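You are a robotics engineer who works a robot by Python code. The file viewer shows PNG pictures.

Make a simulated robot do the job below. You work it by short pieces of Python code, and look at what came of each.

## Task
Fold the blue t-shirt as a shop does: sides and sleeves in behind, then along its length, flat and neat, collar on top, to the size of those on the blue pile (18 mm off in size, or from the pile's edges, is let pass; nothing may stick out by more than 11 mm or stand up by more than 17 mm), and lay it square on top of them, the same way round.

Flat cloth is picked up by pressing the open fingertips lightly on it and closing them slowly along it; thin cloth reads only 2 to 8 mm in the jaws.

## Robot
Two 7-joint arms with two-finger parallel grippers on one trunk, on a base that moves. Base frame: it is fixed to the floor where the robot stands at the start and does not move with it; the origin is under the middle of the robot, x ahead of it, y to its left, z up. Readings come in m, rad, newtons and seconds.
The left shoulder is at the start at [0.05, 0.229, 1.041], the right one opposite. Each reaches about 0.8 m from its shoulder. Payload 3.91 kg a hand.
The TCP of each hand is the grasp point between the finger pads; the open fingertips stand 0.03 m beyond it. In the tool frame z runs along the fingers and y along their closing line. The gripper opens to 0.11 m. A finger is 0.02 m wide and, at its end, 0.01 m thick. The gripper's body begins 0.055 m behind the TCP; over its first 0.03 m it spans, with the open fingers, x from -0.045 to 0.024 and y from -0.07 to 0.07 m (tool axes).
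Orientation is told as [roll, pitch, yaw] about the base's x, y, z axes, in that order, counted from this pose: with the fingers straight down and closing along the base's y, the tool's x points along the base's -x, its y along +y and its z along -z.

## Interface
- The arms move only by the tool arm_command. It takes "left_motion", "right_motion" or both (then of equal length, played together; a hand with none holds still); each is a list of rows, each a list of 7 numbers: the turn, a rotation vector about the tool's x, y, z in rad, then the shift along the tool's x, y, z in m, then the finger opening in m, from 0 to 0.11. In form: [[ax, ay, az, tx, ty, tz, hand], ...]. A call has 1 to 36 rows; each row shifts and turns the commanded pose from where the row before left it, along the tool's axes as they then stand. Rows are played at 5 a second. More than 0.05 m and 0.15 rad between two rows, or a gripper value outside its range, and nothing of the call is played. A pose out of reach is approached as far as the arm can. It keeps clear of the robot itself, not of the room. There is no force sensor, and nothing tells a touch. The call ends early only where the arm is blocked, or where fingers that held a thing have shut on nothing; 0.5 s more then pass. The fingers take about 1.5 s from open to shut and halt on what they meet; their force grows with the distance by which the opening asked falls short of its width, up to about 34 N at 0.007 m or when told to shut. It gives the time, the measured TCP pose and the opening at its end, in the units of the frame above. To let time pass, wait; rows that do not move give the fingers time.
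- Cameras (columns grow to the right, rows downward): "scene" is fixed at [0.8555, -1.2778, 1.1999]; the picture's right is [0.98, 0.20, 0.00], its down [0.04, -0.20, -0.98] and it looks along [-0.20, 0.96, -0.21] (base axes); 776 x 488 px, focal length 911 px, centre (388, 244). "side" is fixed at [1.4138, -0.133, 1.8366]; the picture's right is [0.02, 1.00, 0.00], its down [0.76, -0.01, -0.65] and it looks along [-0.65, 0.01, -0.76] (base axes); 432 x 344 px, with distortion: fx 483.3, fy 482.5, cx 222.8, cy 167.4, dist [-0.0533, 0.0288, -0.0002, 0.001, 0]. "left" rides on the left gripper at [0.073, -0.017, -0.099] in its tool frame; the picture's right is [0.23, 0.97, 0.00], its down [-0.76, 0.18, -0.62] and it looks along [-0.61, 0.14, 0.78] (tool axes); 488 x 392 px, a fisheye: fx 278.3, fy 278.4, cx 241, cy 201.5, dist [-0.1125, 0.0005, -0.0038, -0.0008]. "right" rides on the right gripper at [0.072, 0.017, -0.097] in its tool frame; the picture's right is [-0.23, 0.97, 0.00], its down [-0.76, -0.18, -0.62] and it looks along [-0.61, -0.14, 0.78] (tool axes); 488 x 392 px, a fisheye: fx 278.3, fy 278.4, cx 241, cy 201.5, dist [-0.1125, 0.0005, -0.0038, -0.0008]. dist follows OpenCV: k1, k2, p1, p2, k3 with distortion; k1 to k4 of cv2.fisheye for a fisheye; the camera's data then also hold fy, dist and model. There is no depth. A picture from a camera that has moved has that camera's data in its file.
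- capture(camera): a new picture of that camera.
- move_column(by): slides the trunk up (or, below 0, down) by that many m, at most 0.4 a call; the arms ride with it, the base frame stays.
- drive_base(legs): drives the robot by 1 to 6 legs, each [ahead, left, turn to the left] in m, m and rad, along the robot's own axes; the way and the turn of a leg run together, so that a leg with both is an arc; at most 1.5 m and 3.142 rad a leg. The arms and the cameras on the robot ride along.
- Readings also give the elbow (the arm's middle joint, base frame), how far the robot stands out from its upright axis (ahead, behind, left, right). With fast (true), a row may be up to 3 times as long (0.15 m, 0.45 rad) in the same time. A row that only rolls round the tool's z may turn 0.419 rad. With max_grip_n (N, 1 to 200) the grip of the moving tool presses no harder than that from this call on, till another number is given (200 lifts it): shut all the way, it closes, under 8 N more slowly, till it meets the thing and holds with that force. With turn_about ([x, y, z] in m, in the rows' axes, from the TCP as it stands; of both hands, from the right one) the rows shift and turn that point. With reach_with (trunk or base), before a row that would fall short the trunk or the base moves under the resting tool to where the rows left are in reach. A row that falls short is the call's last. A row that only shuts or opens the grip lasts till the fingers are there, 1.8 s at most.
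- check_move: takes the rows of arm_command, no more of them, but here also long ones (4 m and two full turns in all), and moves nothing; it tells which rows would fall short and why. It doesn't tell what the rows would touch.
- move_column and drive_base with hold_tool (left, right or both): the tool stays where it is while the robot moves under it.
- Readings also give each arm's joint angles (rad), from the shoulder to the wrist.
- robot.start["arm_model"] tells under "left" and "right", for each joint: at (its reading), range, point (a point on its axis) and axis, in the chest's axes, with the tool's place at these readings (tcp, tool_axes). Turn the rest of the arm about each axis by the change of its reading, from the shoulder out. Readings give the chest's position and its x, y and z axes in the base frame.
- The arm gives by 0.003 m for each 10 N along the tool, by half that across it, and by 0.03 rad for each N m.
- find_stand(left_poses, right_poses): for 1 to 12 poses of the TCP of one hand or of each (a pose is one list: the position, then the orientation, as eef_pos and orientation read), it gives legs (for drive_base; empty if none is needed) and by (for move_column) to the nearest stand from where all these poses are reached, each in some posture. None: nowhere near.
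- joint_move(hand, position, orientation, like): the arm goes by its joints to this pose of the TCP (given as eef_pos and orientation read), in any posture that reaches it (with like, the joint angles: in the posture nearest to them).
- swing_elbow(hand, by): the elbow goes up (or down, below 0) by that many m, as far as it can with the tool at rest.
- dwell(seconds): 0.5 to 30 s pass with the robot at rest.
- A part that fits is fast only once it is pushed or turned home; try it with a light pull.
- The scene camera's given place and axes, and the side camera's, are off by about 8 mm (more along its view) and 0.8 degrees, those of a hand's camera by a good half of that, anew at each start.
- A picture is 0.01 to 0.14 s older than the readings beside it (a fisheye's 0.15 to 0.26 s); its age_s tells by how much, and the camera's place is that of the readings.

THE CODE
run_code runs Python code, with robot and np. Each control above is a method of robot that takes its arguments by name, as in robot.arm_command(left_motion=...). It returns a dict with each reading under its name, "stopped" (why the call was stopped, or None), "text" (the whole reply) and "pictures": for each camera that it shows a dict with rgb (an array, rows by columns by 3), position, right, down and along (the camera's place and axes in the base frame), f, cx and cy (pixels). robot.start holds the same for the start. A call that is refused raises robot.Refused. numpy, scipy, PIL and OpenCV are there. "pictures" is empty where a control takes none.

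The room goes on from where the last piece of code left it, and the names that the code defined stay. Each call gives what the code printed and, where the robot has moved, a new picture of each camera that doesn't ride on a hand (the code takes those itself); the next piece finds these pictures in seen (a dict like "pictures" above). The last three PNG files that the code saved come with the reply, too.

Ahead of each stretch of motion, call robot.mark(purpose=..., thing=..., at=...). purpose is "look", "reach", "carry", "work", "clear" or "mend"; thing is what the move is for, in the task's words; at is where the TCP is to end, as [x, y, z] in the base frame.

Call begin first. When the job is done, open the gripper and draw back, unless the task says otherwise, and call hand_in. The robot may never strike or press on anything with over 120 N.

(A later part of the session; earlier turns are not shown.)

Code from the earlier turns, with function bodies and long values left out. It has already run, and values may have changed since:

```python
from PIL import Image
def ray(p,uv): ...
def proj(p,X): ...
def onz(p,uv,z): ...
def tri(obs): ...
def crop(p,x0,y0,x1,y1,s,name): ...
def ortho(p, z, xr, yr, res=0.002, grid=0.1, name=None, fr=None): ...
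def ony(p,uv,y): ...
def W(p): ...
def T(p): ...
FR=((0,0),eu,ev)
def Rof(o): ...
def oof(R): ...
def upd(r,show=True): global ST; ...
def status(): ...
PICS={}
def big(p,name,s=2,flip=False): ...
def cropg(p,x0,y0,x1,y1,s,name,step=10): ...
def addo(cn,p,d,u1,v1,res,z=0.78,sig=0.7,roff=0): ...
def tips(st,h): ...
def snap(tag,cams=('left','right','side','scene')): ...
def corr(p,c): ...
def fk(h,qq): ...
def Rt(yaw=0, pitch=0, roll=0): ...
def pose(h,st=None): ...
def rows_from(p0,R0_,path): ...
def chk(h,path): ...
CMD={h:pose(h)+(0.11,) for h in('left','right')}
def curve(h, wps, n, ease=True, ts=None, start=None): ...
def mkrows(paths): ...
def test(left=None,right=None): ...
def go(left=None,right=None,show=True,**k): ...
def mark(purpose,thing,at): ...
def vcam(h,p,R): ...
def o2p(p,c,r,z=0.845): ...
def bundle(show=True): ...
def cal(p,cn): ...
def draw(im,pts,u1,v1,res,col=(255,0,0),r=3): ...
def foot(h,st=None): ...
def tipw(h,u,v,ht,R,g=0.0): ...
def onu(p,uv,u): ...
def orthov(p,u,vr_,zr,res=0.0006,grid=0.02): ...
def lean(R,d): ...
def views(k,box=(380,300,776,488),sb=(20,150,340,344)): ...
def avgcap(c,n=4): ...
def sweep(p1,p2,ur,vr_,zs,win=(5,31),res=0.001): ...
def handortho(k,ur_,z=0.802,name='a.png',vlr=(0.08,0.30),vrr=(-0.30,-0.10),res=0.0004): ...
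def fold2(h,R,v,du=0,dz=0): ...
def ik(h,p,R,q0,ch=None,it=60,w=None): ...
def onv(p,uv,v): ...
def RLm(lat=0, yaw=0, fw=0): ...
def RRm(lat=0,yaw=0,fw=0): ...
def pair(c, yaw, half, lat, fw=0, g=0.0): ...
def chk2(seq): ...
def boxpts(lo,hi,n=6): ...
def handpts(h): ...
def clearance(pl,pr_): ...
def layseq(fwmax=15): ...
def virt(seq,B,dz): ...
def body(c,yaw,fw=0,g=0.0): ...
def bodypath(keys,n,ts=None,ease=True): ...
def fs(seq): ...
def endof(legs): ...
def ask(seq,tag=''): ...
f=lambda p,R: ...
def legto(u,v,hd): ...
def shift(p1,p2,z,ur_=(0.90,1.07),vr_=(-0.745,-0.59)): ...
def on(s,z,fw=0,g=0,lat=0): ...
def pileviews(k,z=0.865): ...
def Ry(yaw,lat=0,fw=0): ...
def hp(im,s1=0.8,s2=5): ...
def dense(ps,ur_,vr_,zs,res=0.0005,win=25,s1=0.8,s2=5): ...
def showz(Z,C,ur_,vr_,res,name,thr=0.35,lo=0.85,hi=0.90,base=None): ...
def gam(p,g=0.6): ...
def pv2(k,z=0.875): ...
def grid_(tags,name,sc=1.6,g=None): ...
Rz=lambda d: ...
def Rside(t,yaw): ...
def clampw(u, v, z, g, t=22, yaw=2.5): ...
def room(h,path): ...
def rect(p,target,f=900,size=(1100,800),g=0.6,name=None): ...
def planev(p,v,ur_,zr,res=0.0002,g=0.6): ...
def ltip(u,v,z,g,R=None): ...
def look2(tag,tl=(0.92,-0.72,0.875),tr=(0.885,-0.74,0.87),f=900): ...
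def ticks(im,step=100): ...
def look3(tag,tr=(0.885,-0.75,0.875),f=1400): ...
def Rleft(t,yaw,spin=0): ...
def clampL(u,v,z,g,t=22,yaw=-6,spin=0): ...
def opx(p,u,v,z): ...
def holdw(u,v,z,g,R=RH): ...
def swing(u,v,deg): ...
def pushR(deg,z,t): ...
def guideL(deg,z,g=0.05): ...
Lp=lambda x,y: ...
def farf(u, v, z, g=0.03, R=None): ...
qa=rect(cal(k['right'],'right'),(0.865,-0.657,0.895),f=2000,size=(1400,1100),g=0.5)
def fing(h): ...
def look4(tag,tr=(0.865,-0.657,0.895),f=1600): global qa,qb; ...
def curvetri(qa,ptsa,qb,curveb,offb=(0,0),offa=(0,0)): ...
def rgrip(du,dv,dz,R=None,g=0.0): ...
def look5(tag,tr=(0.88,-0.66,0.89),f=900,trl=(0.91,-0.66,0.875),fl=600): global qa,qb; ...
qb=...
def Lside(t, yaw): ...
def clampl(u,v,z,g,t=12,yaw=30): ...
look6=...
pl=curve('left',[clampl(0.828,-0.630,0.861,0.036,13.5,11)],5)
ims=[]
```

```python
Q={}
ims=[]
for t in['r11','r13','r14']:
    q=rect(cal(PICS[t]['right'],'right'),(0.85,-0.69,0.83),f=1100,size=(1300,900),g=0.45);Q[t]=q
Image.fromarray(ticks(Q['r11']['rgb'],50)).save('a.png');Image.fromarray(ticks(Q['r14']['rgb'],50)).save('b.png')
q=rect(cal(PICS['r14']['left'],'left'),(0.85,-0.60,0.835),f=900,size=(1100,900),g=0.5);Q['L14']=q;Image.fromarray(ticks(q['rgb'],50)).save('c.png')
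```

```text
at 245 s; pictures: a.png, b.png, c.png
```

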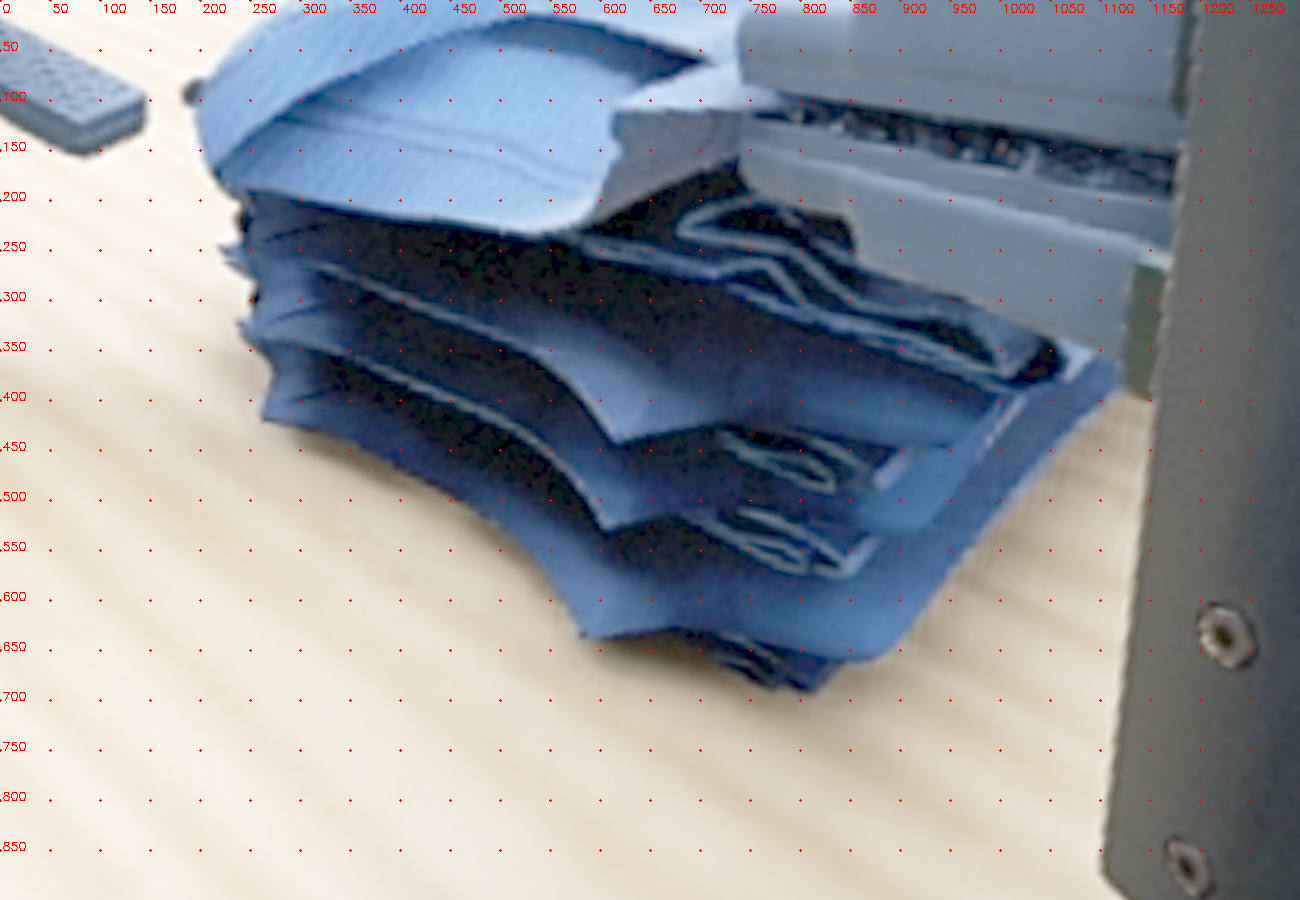

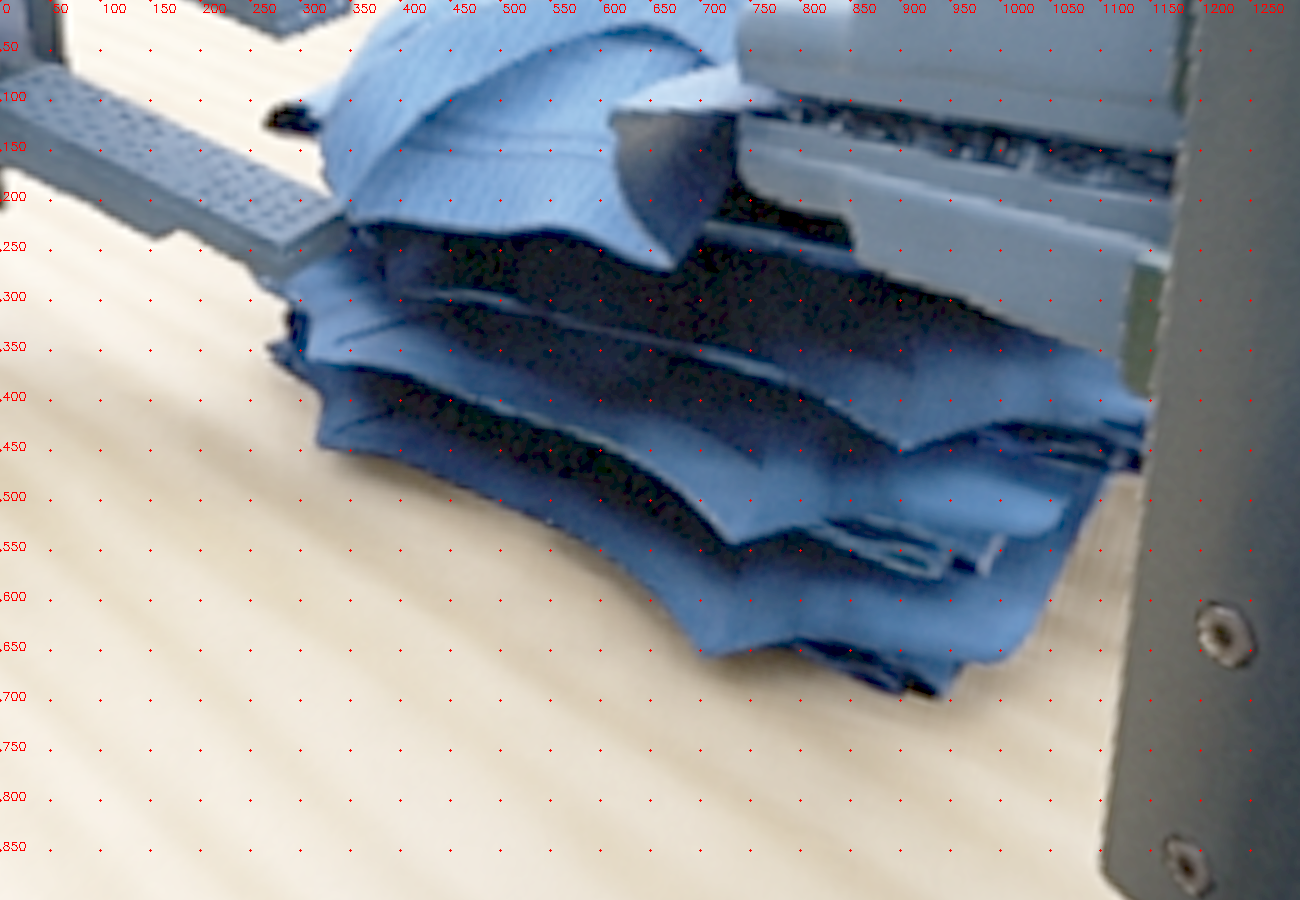

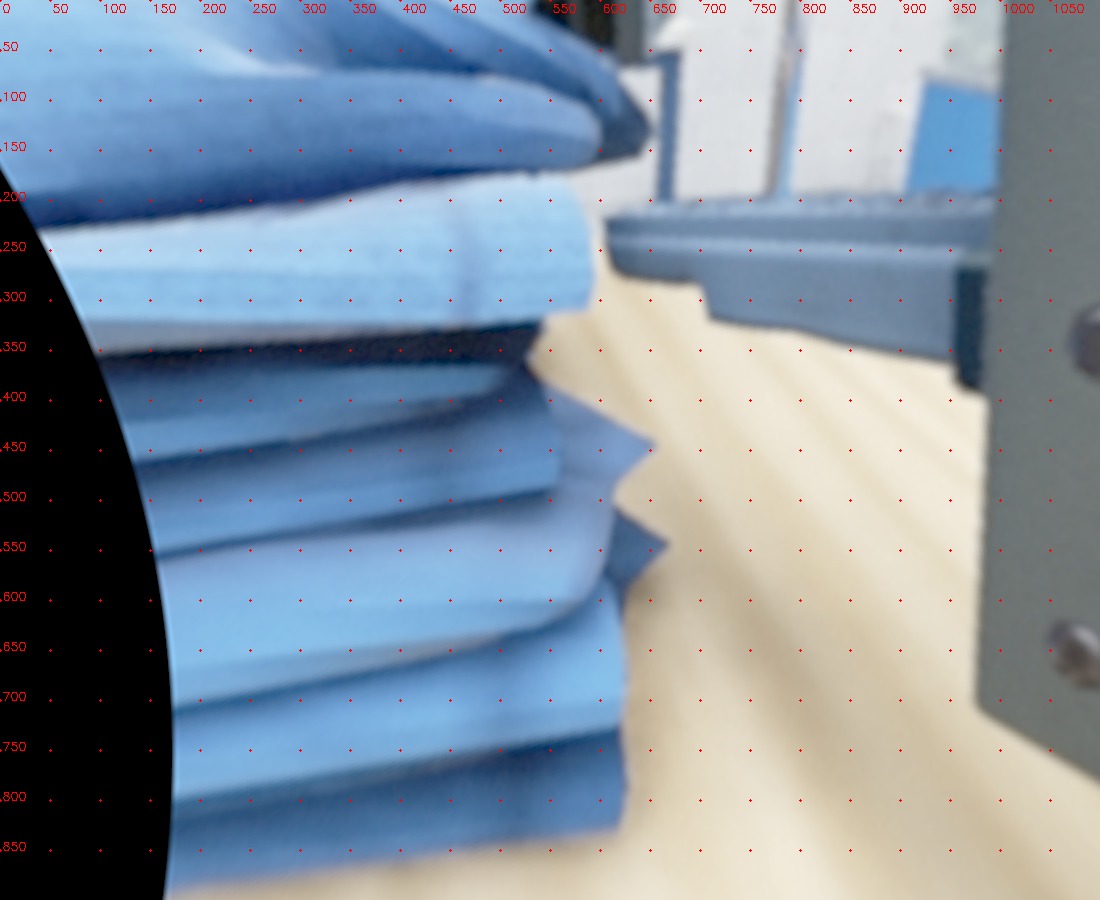

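```python
zt=dict(top=0.849,mid=0.828,bot=0.807)
pts={'r11':dict(top=[(620,442),(252,262)],mid=[(610,529),(255,340)],bot=[(580,637),(263,418)]),
     'r14':dict(top=[(903,449),(375,285)],mid=[(735,543),(305,357)],bot=[(703,656),(317,444)])}
for t in pts:
    for s in zt:
        P=[T(onz(Q[t],np.array(uv,float),zt[s])).ravel() for uv in pts[t][s]]
        d=P[1]-P[0];print(t,s,P[0].round(4),P[1].round(4),'len',round(np.hypot(d[0],d[1]),4),'ang',round(np.degrees(np.arctan2(-d[0],d[1])),1))
for s,uv in[('mid',(654,443)),('bot',(669,545))]:
    print(s,[T(onz(Q['L14'],np.array(uv,float),zt[s]+dz)).ravel().round(4) for dz in(-0.004,0)])
    X,e=tri([(Q['r14'],pts['r14'][s][1]),(Q['L14'],uv)]);print(T(X).round(4),e)
Image.fromarray(ticks(Q['r13']['rgb'],50)).save('a.png')
q=rect(cal(PICS['r14']['right'],'right'),(0.85,-0.62,0.85),f=2600,size=(1300,900),g=0.38);Image.fromarray(ticks(q['rgb'],50)).save('b.png')
```

```text
r11 top [ 0.828  -0.7007  0.849 ] [ 0.8323 -0.601   0.849 ] len 0.0997 ang -2.5
r11 mid [ 0.8296 -0.6968  0.828 ] [ 0.8327 -0.5943  0.828 ] len 0.1025 ang -1.8
r11 bot [ 0.822  -0.6954  0.807 ] [ 0.8314 -0.592   0.807 ] len 0.1038 ang -5.2
r14 top [ 0.8533 -0.7373  0.849 ] [ 0.8407 -0.6289  0.849 ] len 0.1091 ang 6.6
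r14 mid [ 0.8394 -0.716   0.828 ] [ 0.8348 -0.6089  0.828 ] len 0.1072 ang 2.5
r14 bot [ 0.8315 -0.7156  0.807 ] [ 0.8323 -0.6102  0.807 ] len 0.1055 ang -0.4
mid [array([ 0.8285, -0.6172,  0.824 ]), array([ 0.8309, -0.6105,  0.828 ])]
[ 0.8325 -0.61    0.8289] [array([-6. ,  2.5]), array([-8.3, -2.5])]
bot [array([ 0.8246, -0.6166,  0.803 ]), array([ 0.8267, -0.6114,  0.807 ])]
[ 0.8291 -0.6111  0.8083] [array([-9.6,  3.6]), array([-12.6,  -3.4])]
at 245 s; pictures: a.png, b.png
```

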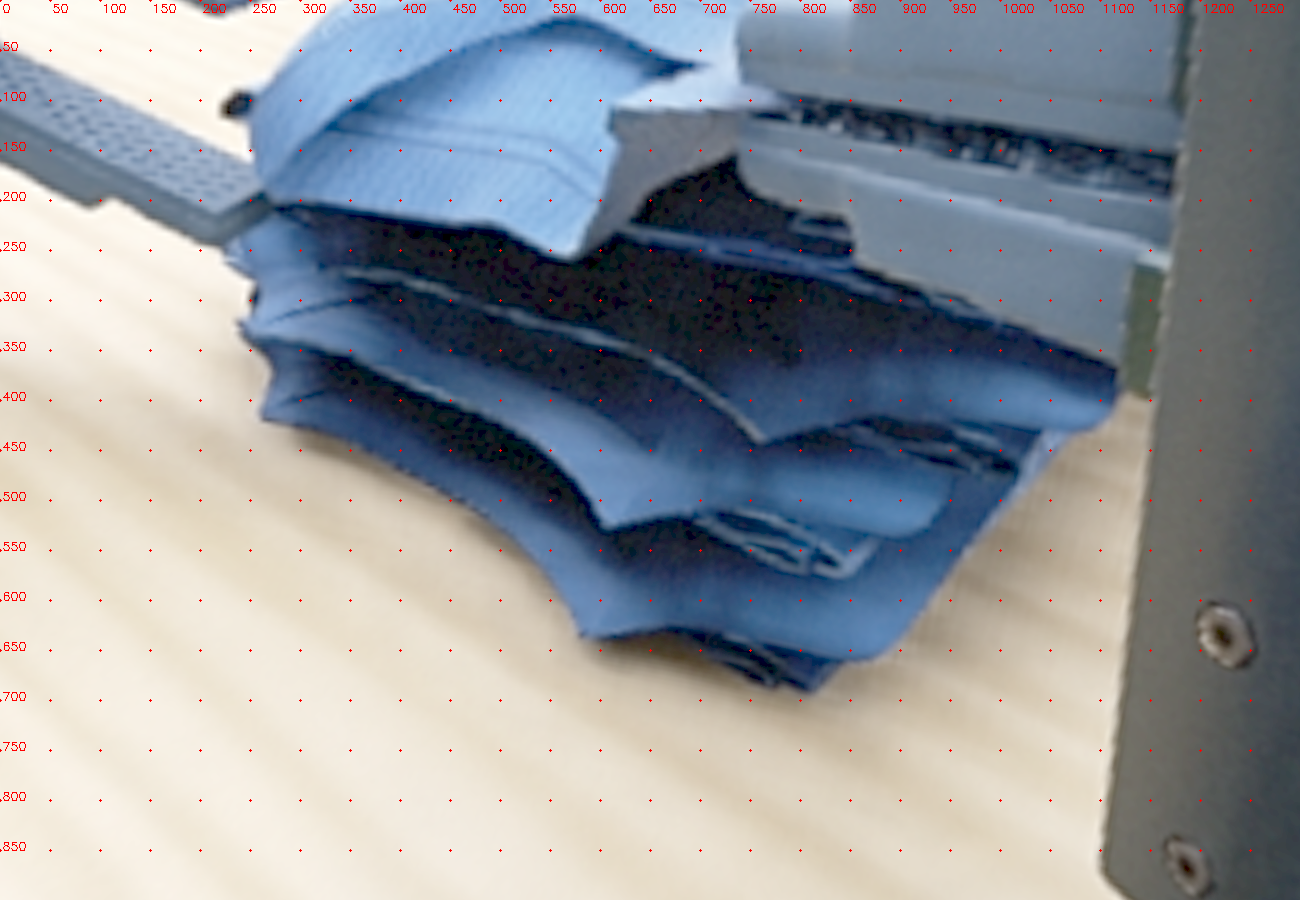

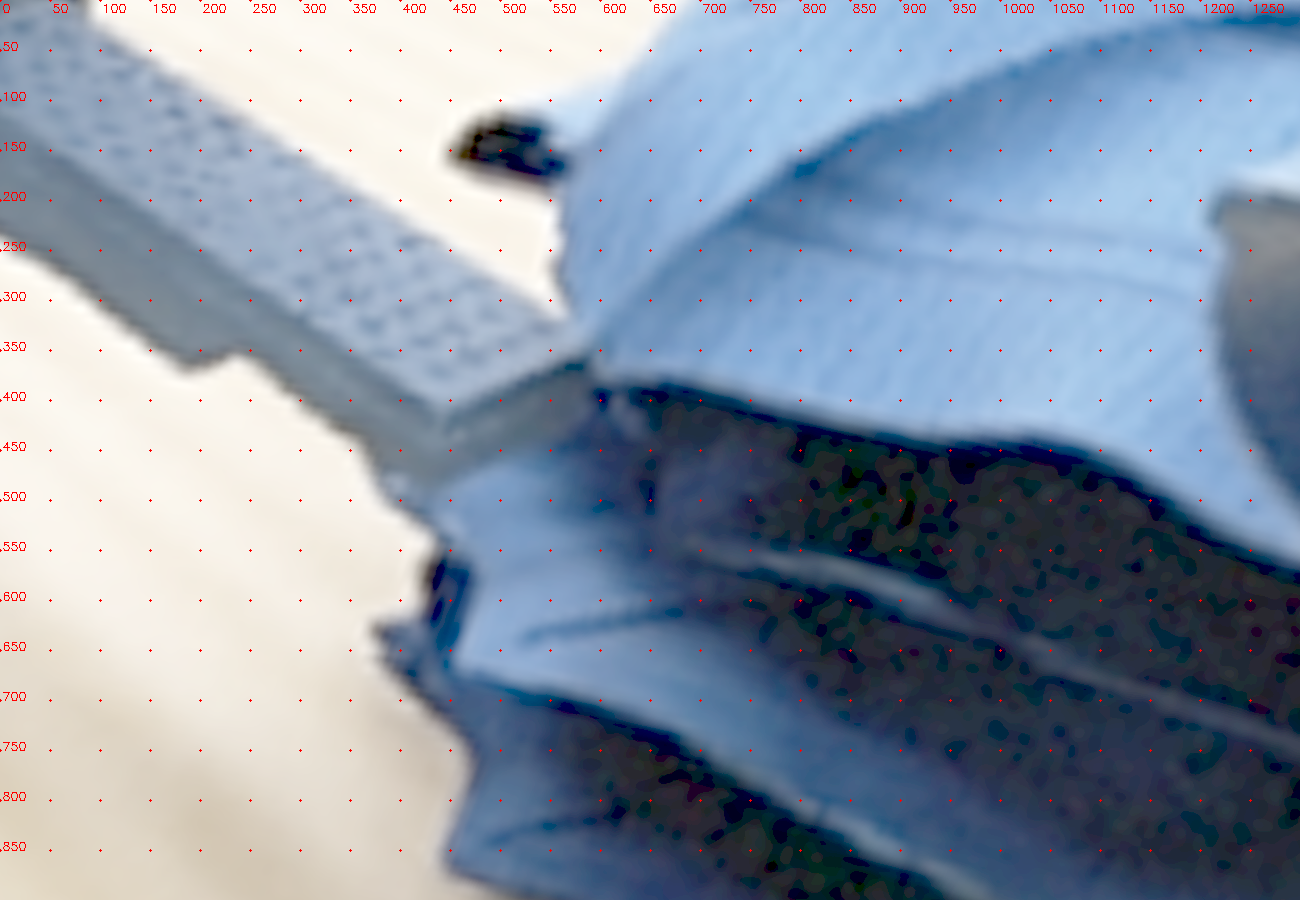

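```python
wp=[clampl(0.816,-0.600,0.872,0.036,15,11),ltip(0.825,-0.575,0.93,0.036,Lside(35,11)),ltip(0.875,-0.595,0.965,0.036,Rz(6)@Rt(-184,0,-20)),ltip(0.925,-0.635,0.965,0.04,Rt(-180,0,0))]
pl=curve('left',wp,18)
t=test(pl,None);print(t,min(clearance(pl,[CMD['right']]*18)))
for p,R,g in pl[:8]:
    n=R[:,1]*np.sign(R[2,1]); print((p+0.03*R[:,2]-n*g/2).round(3),(p-0.055*R[:,2]-0.07*n).round(3))
if t.startswith('every'):
    mark('mend','blue t-shirt',pl[-1][0])
    go(pl,None)
    k=look5('r15',tr=(0.88,-0.68,0.88),f=900,trl=(0.92,-0.66,0.875),fl=750)
```

```text
every row is in reach 0.067
[ 0.824 -0.621  0.864] [ 0.806 -0.527  0.834]
[ 0.817 -0.604  0.869] [ 0.799 -0.51   0.841]
[ 0.816 -0.592  0.878] [ 0.798 -0.496  0.856]
[ 0.817 -0.58   0.891] [ 0.799 -0.483  0.877]
[ 0.82  -0.571  0.903] [ 0.801 -0.473  0.899]
[ 0.823 -0.565  0.914] [ 0.804 -0.468  0.919]
[ 0.826 -0.563  0.922] [ 0.809 -0.466  0.936]
[ 0.832 -0.563  0.931] [ 0.817 -0.467  0.953]
t 249.0 stopped None base [ 0.4772 -0.5189] -0.0726 chest [ 0.474  -0.5159  1.0408]
  left [ 0.9247 -0.6356  0.9948] [-4.0e-01  1.0e-01  1.8e+02] grip 0.0391 q [1.929, -0.073, -1.6, 1.136, -1.227, 1.677, 1.297] elb [ 0.826 -0.355  1.148]
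  right [ 0.8332 -0.7428  0.9072] [ 77.9   0.2 -28.9] grip 0.0025 q [1.719, 1.58, -2.079, 2.25, -0.138, 0.431, 2.943] elb [ 0.499 -1.058  1.033]
  err left [-0.3 -0.6 -0.2] mm [ 0.4  -0.11 -0.01]
["left joints allow a turn about the tool's z of: [4.189, -1.745]"]
at 251 s; pictures: scene, side, a.png, b.png
```

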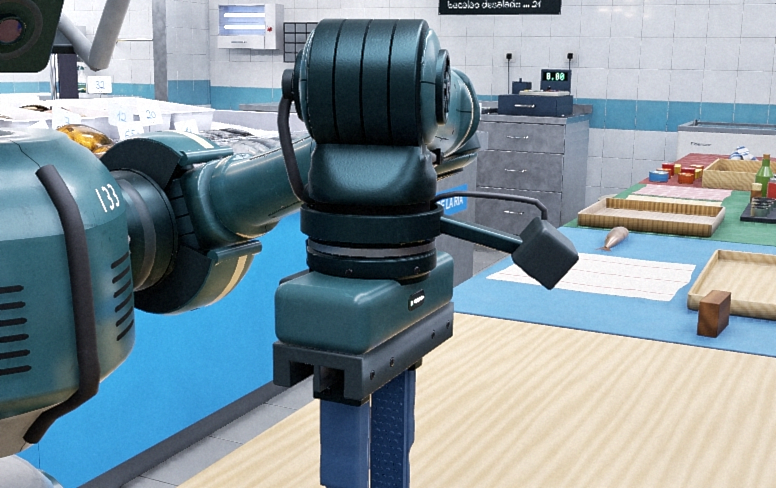

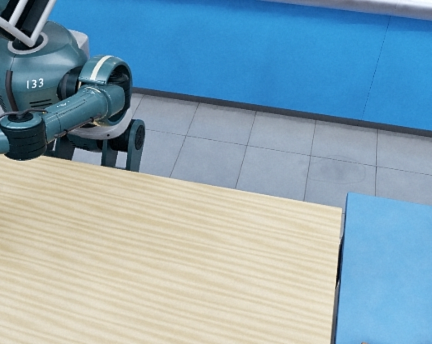

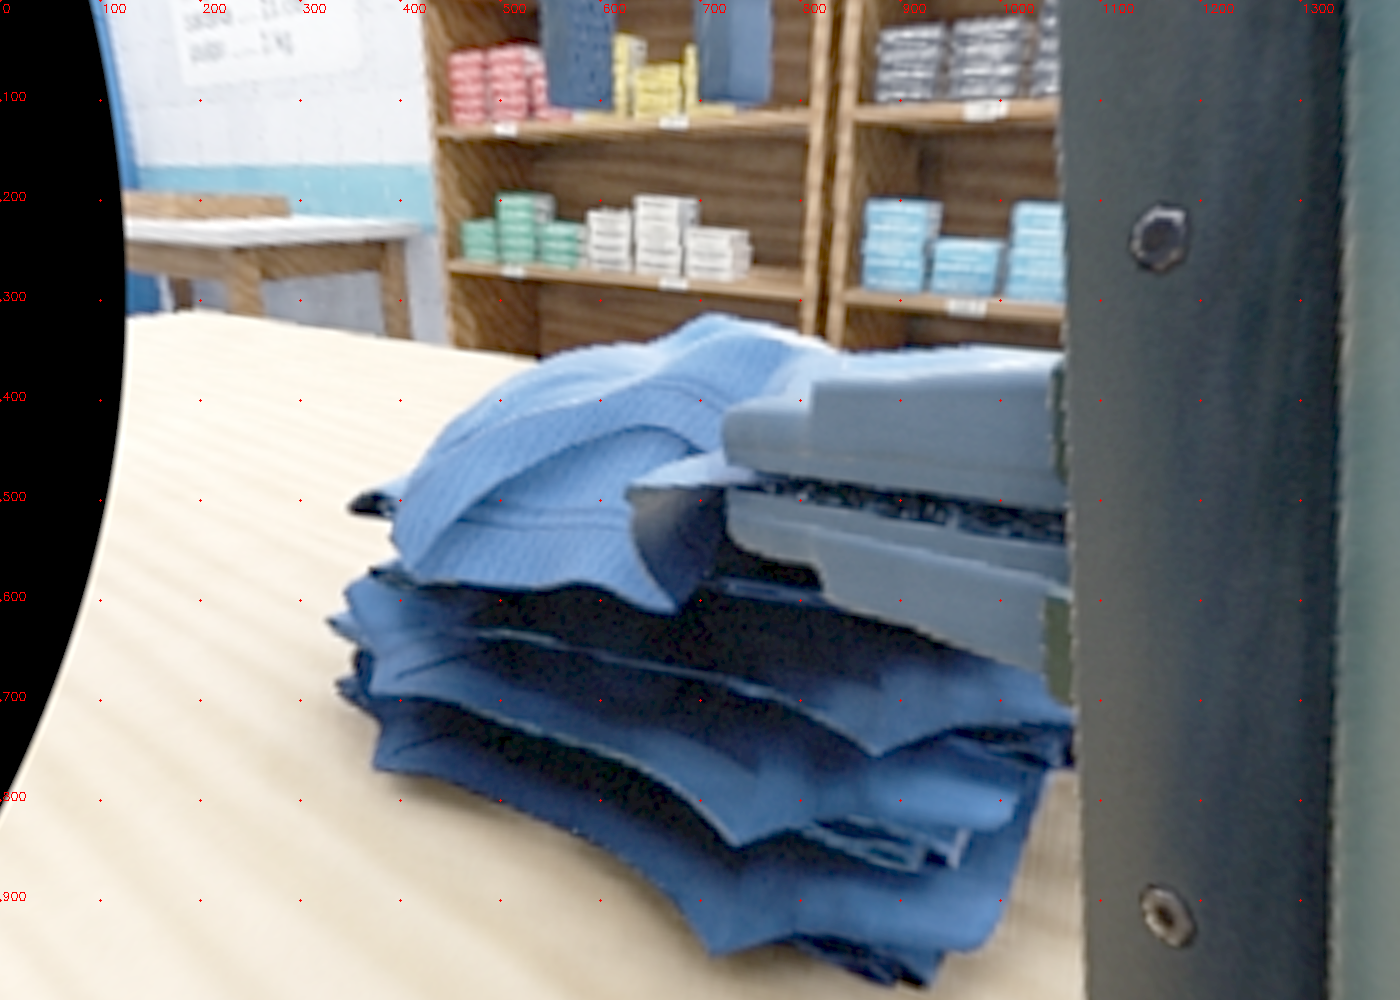

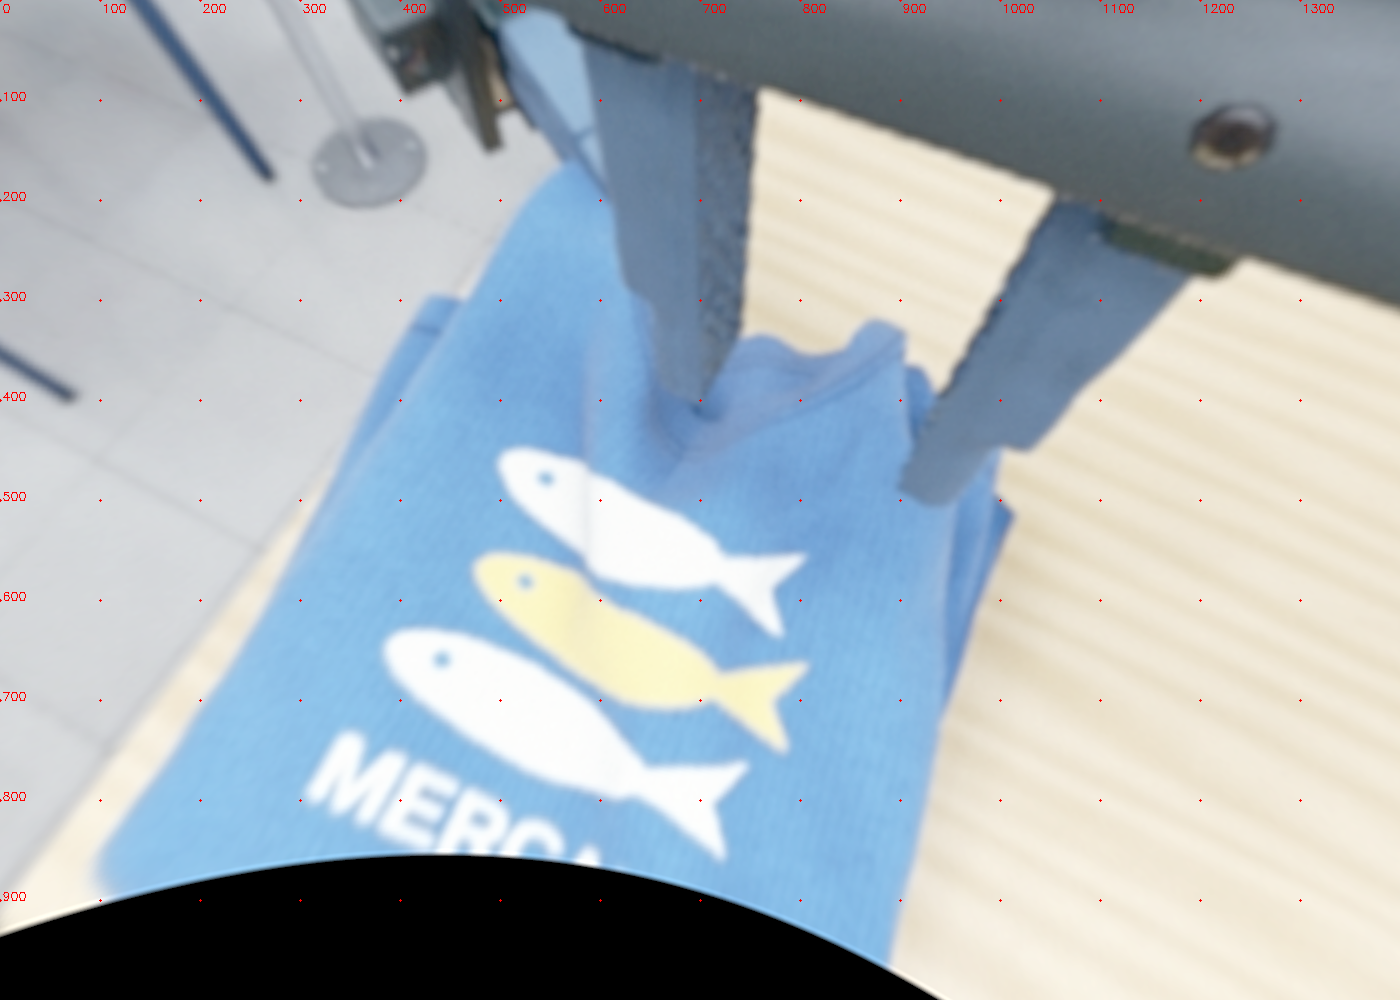

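```python
for nm,uv,zs in[('hemR',(427,297),(0.865,)),('hemR2',(335,475),(0.865,)),('R3',(200,710),(0.865,0.875)),('farR',(97,870),(0.865,0.875)),('Rfold',(525,200),(0.885,0.895)),('Rfold2',(465,300),(0.885,0.895)),('hemL',(1001,450),(0.865,0.87)),('hemL2',(975,600),(0.865,)),('pileL',(1014,515),(0.82,0.83,0.84)),('pileL2',(950,700),(0.82,0.83)),('Lf',(950,540),(0.88,)),('Lf2',(940,720),(0.875,)),('Lf3',(890,960),(0.875,)),('Lneck',(878,320),(0.875,)),('Lnotch',(905,335),(0.88,)),('Lsh',(918,367),(0.877,)),('wt1',(806,555),(0.885,)),('wt2',(782,636),(0.883,)),('yt1',(809,663),(0.883,)),('yt2',(786,751),(0.879,)),('eye1',(546,478),(0.88,0.89)),('eye2',(442,659),(0.879,)),('ridge',(590,400),(0.90,0.91)),('ridge2',(590,540),(0.89,0.90)),('tabR',(150,700),(0.795,))]:
    print(nm,[np.round(T(onz(qb,np.array(uv,float),z)),4).ravel() for z in zs])
for nm,uv in dict(peak=(718,314),l1=(560,352),l2=(460,410),r=(850,350),r2=(1000,346)).items():
    print(nm,[np.round(onu(qa,np.array(uv,float),u),3).ravel() for u in(0.88,0.90,0.92,0.94)])
im=ortho(cal(k['left'],'left'),0.88,(0.80,1.10),(-0.82,-0.52),0.0003,0.02,None,FR);Image.fromarray(gam(im) if False else im).save('a.png')
```

```text
hemR [array([ 0.8907, -0.786 ,  0.865 ])]
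hemR2 [array([ 0.963 , -0.7733,  0.865 ])]
R3 [array([ 1.042 , -0.7633,  0.865 ]), array([ 1.0399, -0.7571,  0.875 ])]
farR [array([ 1.088 , -0.7604,  0.865 ]), array([ 1.0839, -0.7543,  0.875 ])]
Rfold [array([ 0.8503, -0.764 ,  0.885 ]), array([ 0.8573, -0.7572,  0.895 ])]
Rfold2 [array([ 0.8951, -0.7598,  0.885 ]), array([ 0.8999, -0.7532,  0.895 ])]
hemL [array([ 0.8552, -0.5799,  0.865 ]), array([ 0.8583, -0.5808,  0.87  ])]
hemL2 [array([ 0.9078, -0.5706,  0.865 ])]
pileL [array([ 0.8519, -0.5581,  0.82  ]), array([ 0.8571, -0.5605,  0.83  ]), array([ 0.8624, -0.5628,  0.84  ])]
pileL2 [array([ 0.929 , -0.5563,  0.82  ]), array([ 0.9314, -0.5587,  0.83  ])]
Lf [array([ 0.8995, -0.5868,  0.88  ])]
Lf2 [array([ 0.9486, -0.5702,  0.875 ])]
Lf3 [array([ 1.0094, -0.5612,  0.875 ])]
Lneck [array([ 0.8334, -0.6353,  0.875 ])]
Lnotch [array([ 0.8385, -0.6247,  0.88  ])]
Lsh [array([ 0.846 , -0.6164,  0.877 ])]
wt1 [array([ 0.9248, -0.6232,  0.885 ])]
wt2 [array([ 0.9489, -0.6196,  0.883 ])]
yt1 [array([ 0.9523, -0.6098,  0.883 ])]
yt2 [array([ 0.976 , -0.6056,  0.879 ])]
eye1 [array([ 0.9366, -0.7048,  0.88  ]), array([ 0.9393, -0.7009,  0.89  ])]
eye2 [array([ 0.9973, -0.7028,  0.879 ])]
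ridge [array([ 0.9152, -0.6983,  0.9   ]), array([ 0.9193, -0.6944,  0.91  ])]
ridge2 [array([ 0.9501, -0.6799,  0.89  ]), array([ 0.9523, -0.677 ,  0.9   ])]
tabR [array([ 1.0623, -0.8263,  0.795 ])]
peak [array([ 0.88 , -0.685,  0.923]), array([ 0.9  , -0.672,  0.92 ]), array([ 0.92 , -0.659,  0.916]), array([ 0.94 , -0.646,  0.913])]
l1 [array([ 0.88 , -0.639,  0.91 ]), array([ 0.9  , -0.62 ,  0.905]), array([ 0.92 , -0.601,  0.9  ]), array([ 0.94 , -0.583,  0.895])]
l2 [array([ 0.88 , -0.601,  0.89 ]), array([ 0.9  , -0.577,  0.883]), array([ 0.92 , -0.554,  0.875]), array([ 0.94 , -0.531,  0.868])]
r [array([ 0.88 , -0.716,  0.918]), array([ 0.9  , -0.706,  0.914]), array([ 0.92 , -0.697,  0.911]), array([ 0.94 , -0.688,  0.907])]
r2 [array([ 0.88 , -0.744,  0.922]), array([ 0.9  , -0.739,  0.919]), array([ 0.92 , -0.733,  0.915]), array([ 0.94 , -0.728,  0.912])]
at 251 s; pictures: a.png
```

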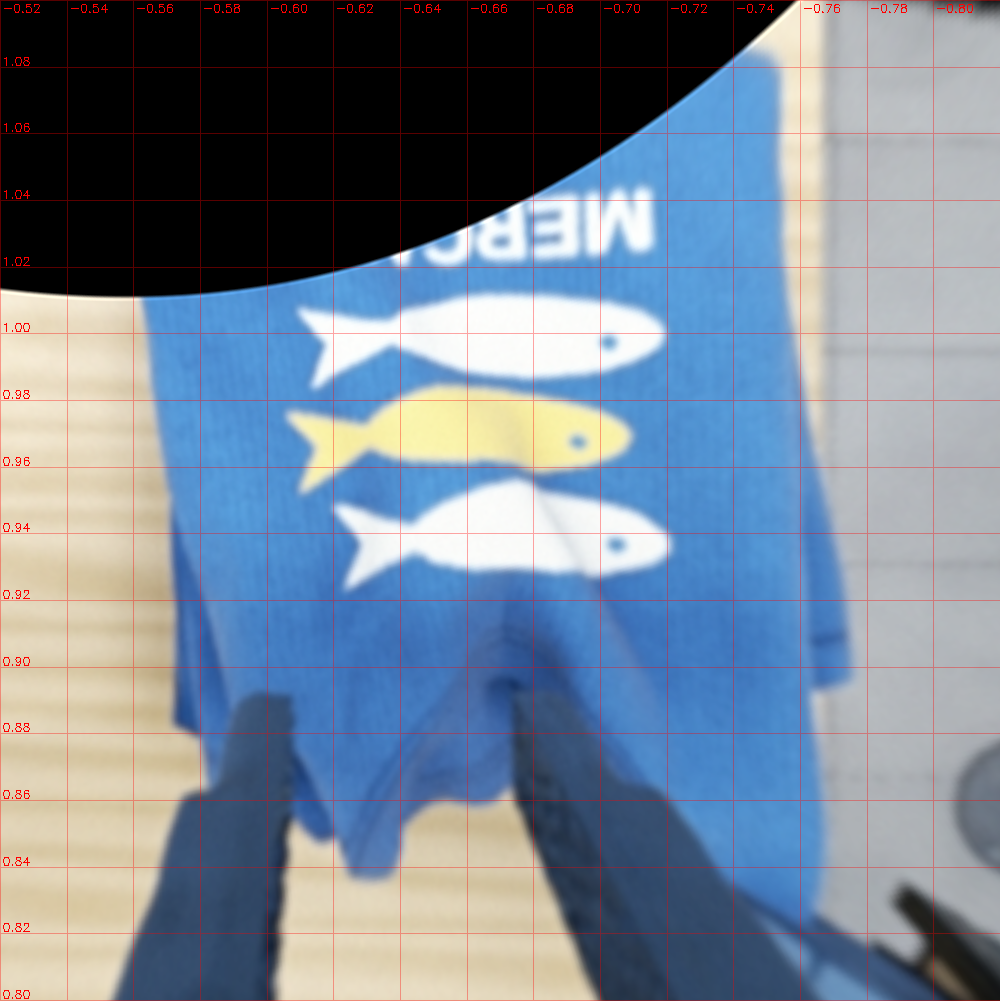

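```python
TH=9.5;PV=np.array([1.05,-0.547])
def B(u,v):
    c,s=np.cos(np.radians(TH)),np.sin(np.radians(TH));d=np.array([u,v])-PV
    return PV+np.array([c*d[0]-s*d[1],s*d[0]+c*d[1]])
def Bi(P):
    P=np.array(P,float).ravel();c,s=np.cos(np.radians(TH)),np.sin(np.radians(TH));d=P[:2]-PV
    return np.r_[PV+np.array([c*d[0]+s*d[1],-s*d[0]+c*d[1]]),P[2:]].round(4)
print(B(0.855,-0.547),B(0.855,-0.754),B(0.828,-0.7007),B(0.8323,-0.601))
def rtip(u,v,z,t=12,yaw=-30,g=0.0):
    R=Rside(t,yaw+TH);p=np.r_[B(u,v),z];return (p-0.03*R[:,2],R,g)
print(Bi(CMD['right'][0]+0.03*CMD['right'][1][:,2]))
pr=curve('right',[rtip(0.853,-0.660,0.901)],7)
home=curve('right',[rtip(0.846,-0.72,0.903),rtip(0.846,-0.713,0.885),rtip(0.82,-0.75,0.885,g=0.02)],14,start=pr[-1])
print(test(None,pr+home))
pl=curve('left',[ltip(0.915,-0.64,0.955,0.045,Rt(-178,0,0))],7)
print(test(pl,pr),clearance(pl,pr))
```

```text
[ 0.85767431 -0.57918428] [ 0.89183916 -0.7833454 ] [ 0.85641241 -0.73523267] [ 0.8441982  -0.63619029]
[ 0.821  -0.6819  0.9011]
every row is in reach
every row is in reach [0.064, 0.056, 0.048, 0.04, 0.032, 0.025, 0.022]
at 251 s; pictures: scene, side
```

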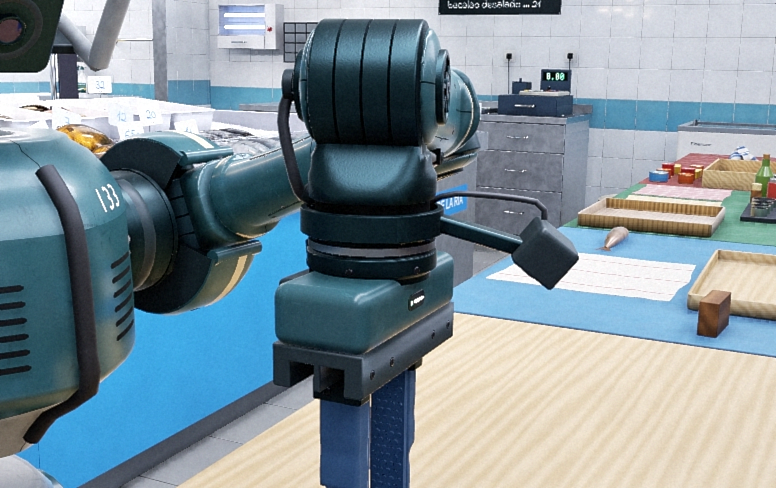

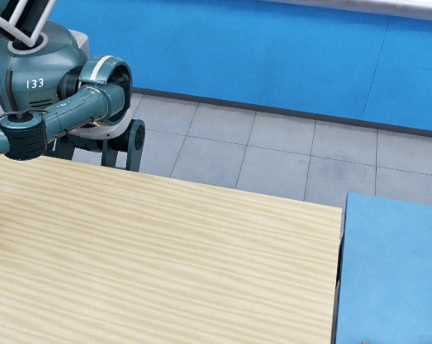

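```python
pr=curve('right',[rtip(0.853,-0.662,0.904,14)],7)
pl=curve('left',[ltip(0.92,-0.635,0.958,0.045,Rt(-178,0,0))],7)
print(test(pl,pr),clearance(pl,pr))
mark('mend','blue t-shirt',pr[-1][0])
go(pl,pr)
k=look5('r16',tr=(0.89,-0.66,0.89),f=1000,trl=(0.92,-0.66,0.875),fl=750)
```

```text
every row is in reach [0.064, 0.057, 0.05, 0.043, 0.036, 0.03, 0.027]
t 252.9 stopped None base [ 0.4772 -0.5189] -9.81 chest [ 0.474  -0.5155  1.041 ]
  left [ 0.9204 -0.6345  0.9868] [  -0.2    0.3 -178.1] grip 0.0451 q [1.922, -0.059, -1.607, 1.18, -1.23, 1.655, 1.354] elb [ 0.828 -0.35   1.146]
  right [ 0.8644 -0.7199  0.9111] [ 76.1  -0.1 -20.6] grip 0.0025 q [1.805, 1.37, -2.126, 2.103, -0.094, 0.531, 2.955] elb [ 0.562 -1.053  1.049]
  err left [ 0.4  0.5 -1.2] mm [ 0.24 -0.28 -0.12]
  err right [-0.1  0.3 -0.2] mm [ 0.04 -0.14 -0.11]
["left joints allow a turn about the tool's z of: [4.363, -1.745]", "right joints allow a turn about the tool's z of: [0.175, -6.283]"]
at 253 s; pictures: scene, side, a.png, b.png
```

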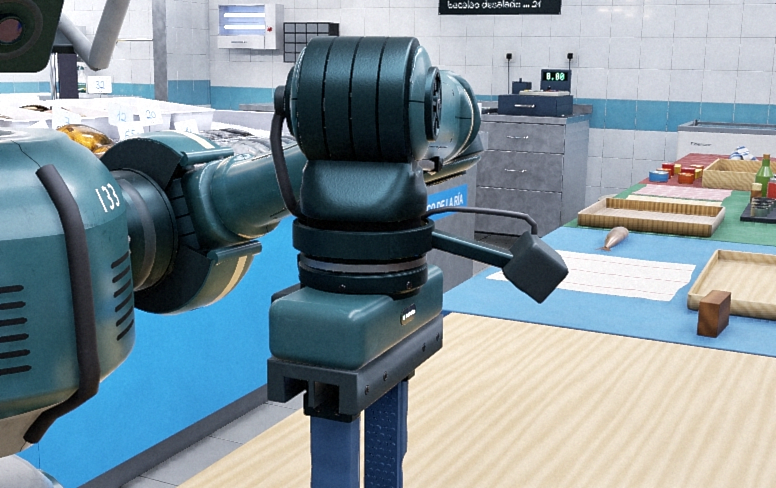

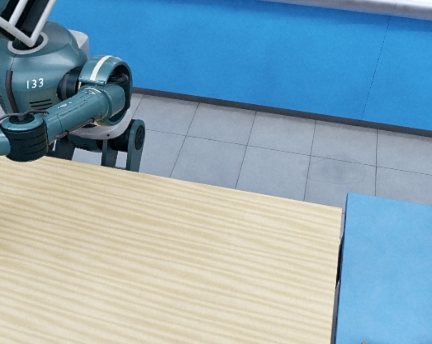

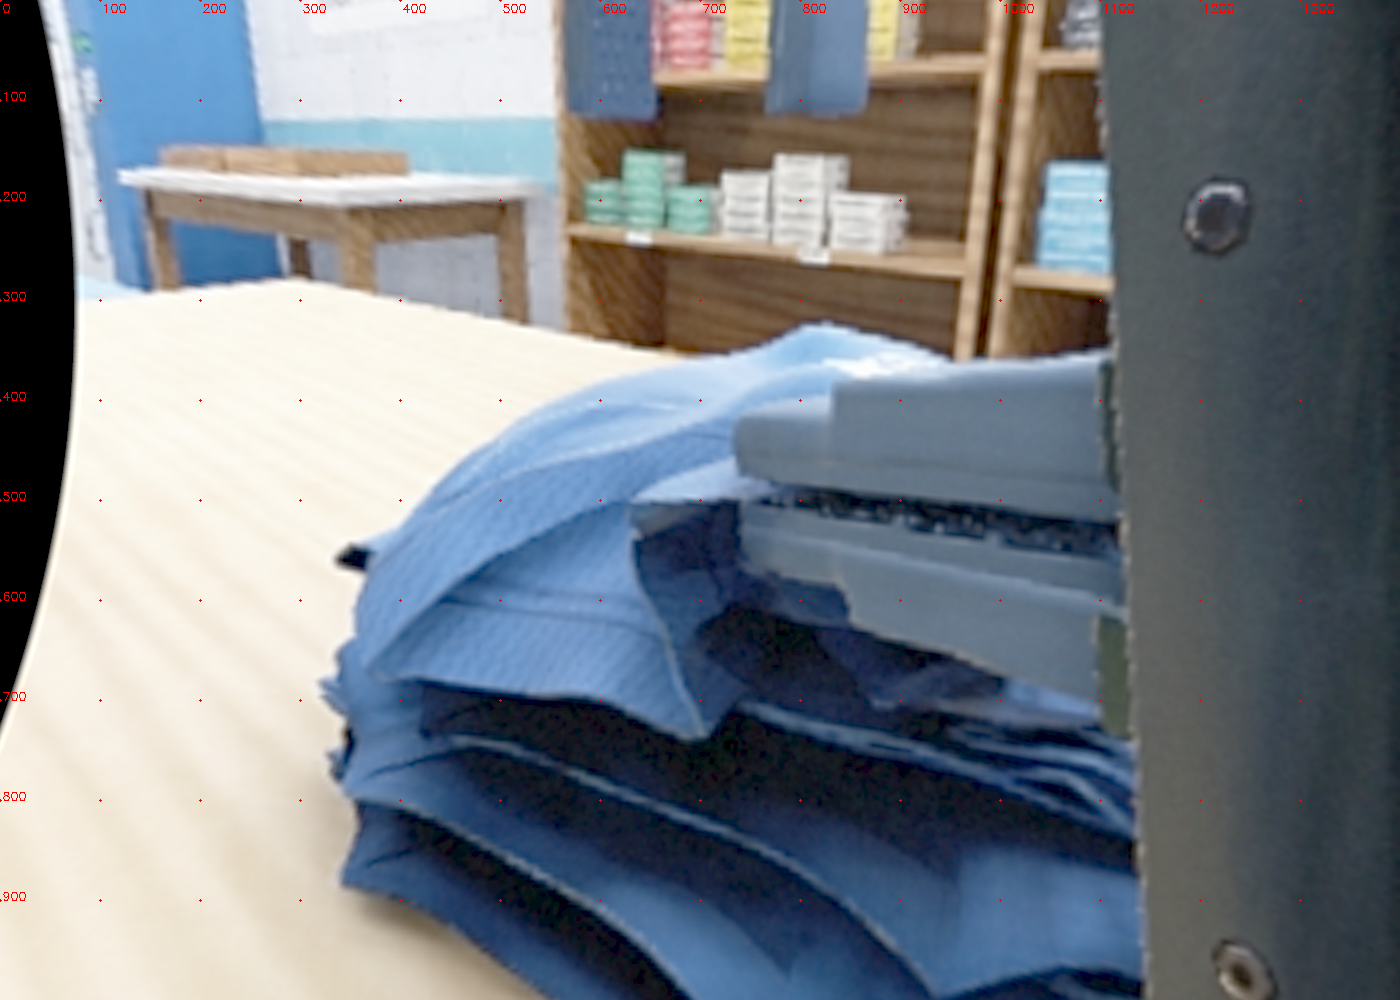

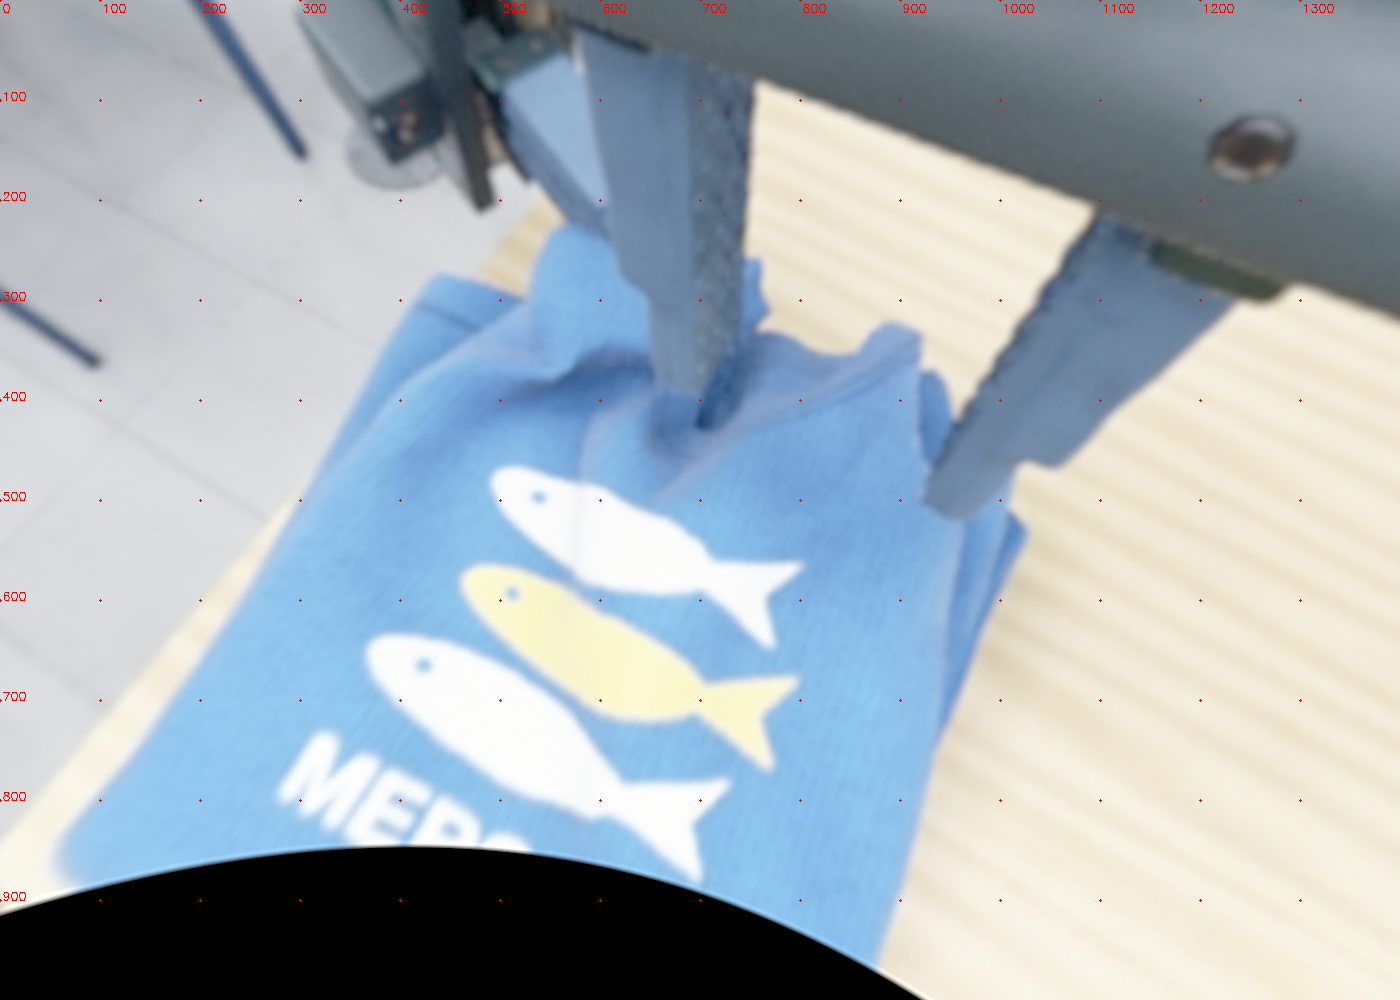

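```python
THB=9.5
def B(u,v):
    c,s=np.cos(np.radians(THB)),np.sin(np.radians(THB));d=np.array([u,v])-PVB
    return PVB+np.array([c*d[0]-s*d[1],s*d[0]+c*d[1]])
def Bi(P):
    P=np.array(P,float).ravel();c,s=np.cos(np.radians(THB)),np.sin(np.radians(THB));d=P[:2]-PVB
    return np.r_[PVB+np.array([c*d[0]+s*d[1],-s*d[0]+c*d[1]]),P[2:]].round(4)
def rtip(u,v,z,t=12,yaw=-30,g=0.0):
    R=Rside(t,yaw+THB);p=np.r_[B(u,v),z];return (p-0.03*R[:,2],R,g)
PVB=np.array([1.05,-0.547]);TH=np.radians(-13.6)
import types
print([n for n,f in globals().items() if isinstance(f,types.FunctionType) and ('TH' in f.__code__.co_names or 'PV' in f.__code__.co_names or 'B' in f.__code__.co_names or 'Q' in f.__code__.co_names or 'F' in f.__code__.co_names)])
print(FR, W([1,0,0]))
def lb(u,v,z,g,yaw=0,pitch=0,roll=0):
    # left fingertip centre in the shifted pile's frame; camera on the far side
    R=Rz(THB+yaw)@Rt(-183.3,pitch,roll);return (np.r_[B(u,v),z]-0.03*R[:,2],R,g)
for nm,uv,z in[('eye1',(539,497),0.885),('eye2',(424,665),0.879),('yt2',(772,770),0.879),('w2t1',(731,779),0.878),('farR',(55,860),0.868),('Lneck',(893,323),0.875),('Lnotch',(921,338),0.88),('hemR',(433,273),0.865),('hemL',(1016,465),0.865)]:
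    print(nm,Bi(T(onz(qb,np.array(uv,float),z))))
for pit in(0,10,20):
    pl=curve('left',[lb(0.98,-0.645,0.95,0.09,0,pit*0.6),lb(1.005,-0.655,0.915,0.11,0,pit)],8)
    pl2=curve('left',[lb(1.005,-0.655,0.869,0.11,0,pit),lb(1.04,-0.657,0.869,0.11,4,pit),lb(1.04,-0.657,0.92,0.11,4,pit)],12,start=pl[-1])
    print(pit,test(pl+pl2,None))
```

```text
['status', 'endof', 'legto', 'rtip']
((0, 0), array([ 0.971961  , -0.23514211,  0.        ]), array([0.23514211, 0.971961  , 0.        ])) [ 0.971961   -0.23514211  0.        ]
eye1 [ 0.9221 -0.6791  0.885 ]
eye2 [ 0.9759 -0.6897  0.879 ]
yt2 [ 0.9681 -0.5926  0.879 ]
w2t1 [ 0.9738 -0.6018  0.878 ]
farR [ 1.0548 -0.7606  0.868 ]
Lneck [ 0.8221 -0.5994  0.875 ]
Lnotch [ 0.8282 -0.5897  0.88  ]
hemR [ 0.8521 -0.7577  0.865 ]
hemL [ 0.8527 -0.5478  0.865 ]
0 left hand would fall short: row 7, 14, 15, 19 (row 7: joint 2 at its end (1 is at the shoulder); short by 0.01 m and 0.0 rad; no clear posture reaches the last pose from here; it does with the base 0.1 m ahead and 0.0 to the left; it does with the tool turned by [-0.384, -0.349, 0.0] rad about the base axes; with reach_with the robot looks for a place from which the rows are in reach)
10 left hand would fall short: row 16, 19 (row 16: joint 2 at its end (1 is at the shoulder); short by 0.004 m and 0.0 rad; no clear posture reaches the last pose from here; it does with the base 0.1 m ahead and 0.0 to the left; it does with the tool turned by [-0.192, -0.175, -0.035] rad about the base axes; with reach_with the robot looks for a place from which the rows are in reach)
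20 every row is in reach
at 253 s; pictures: scene, side
```

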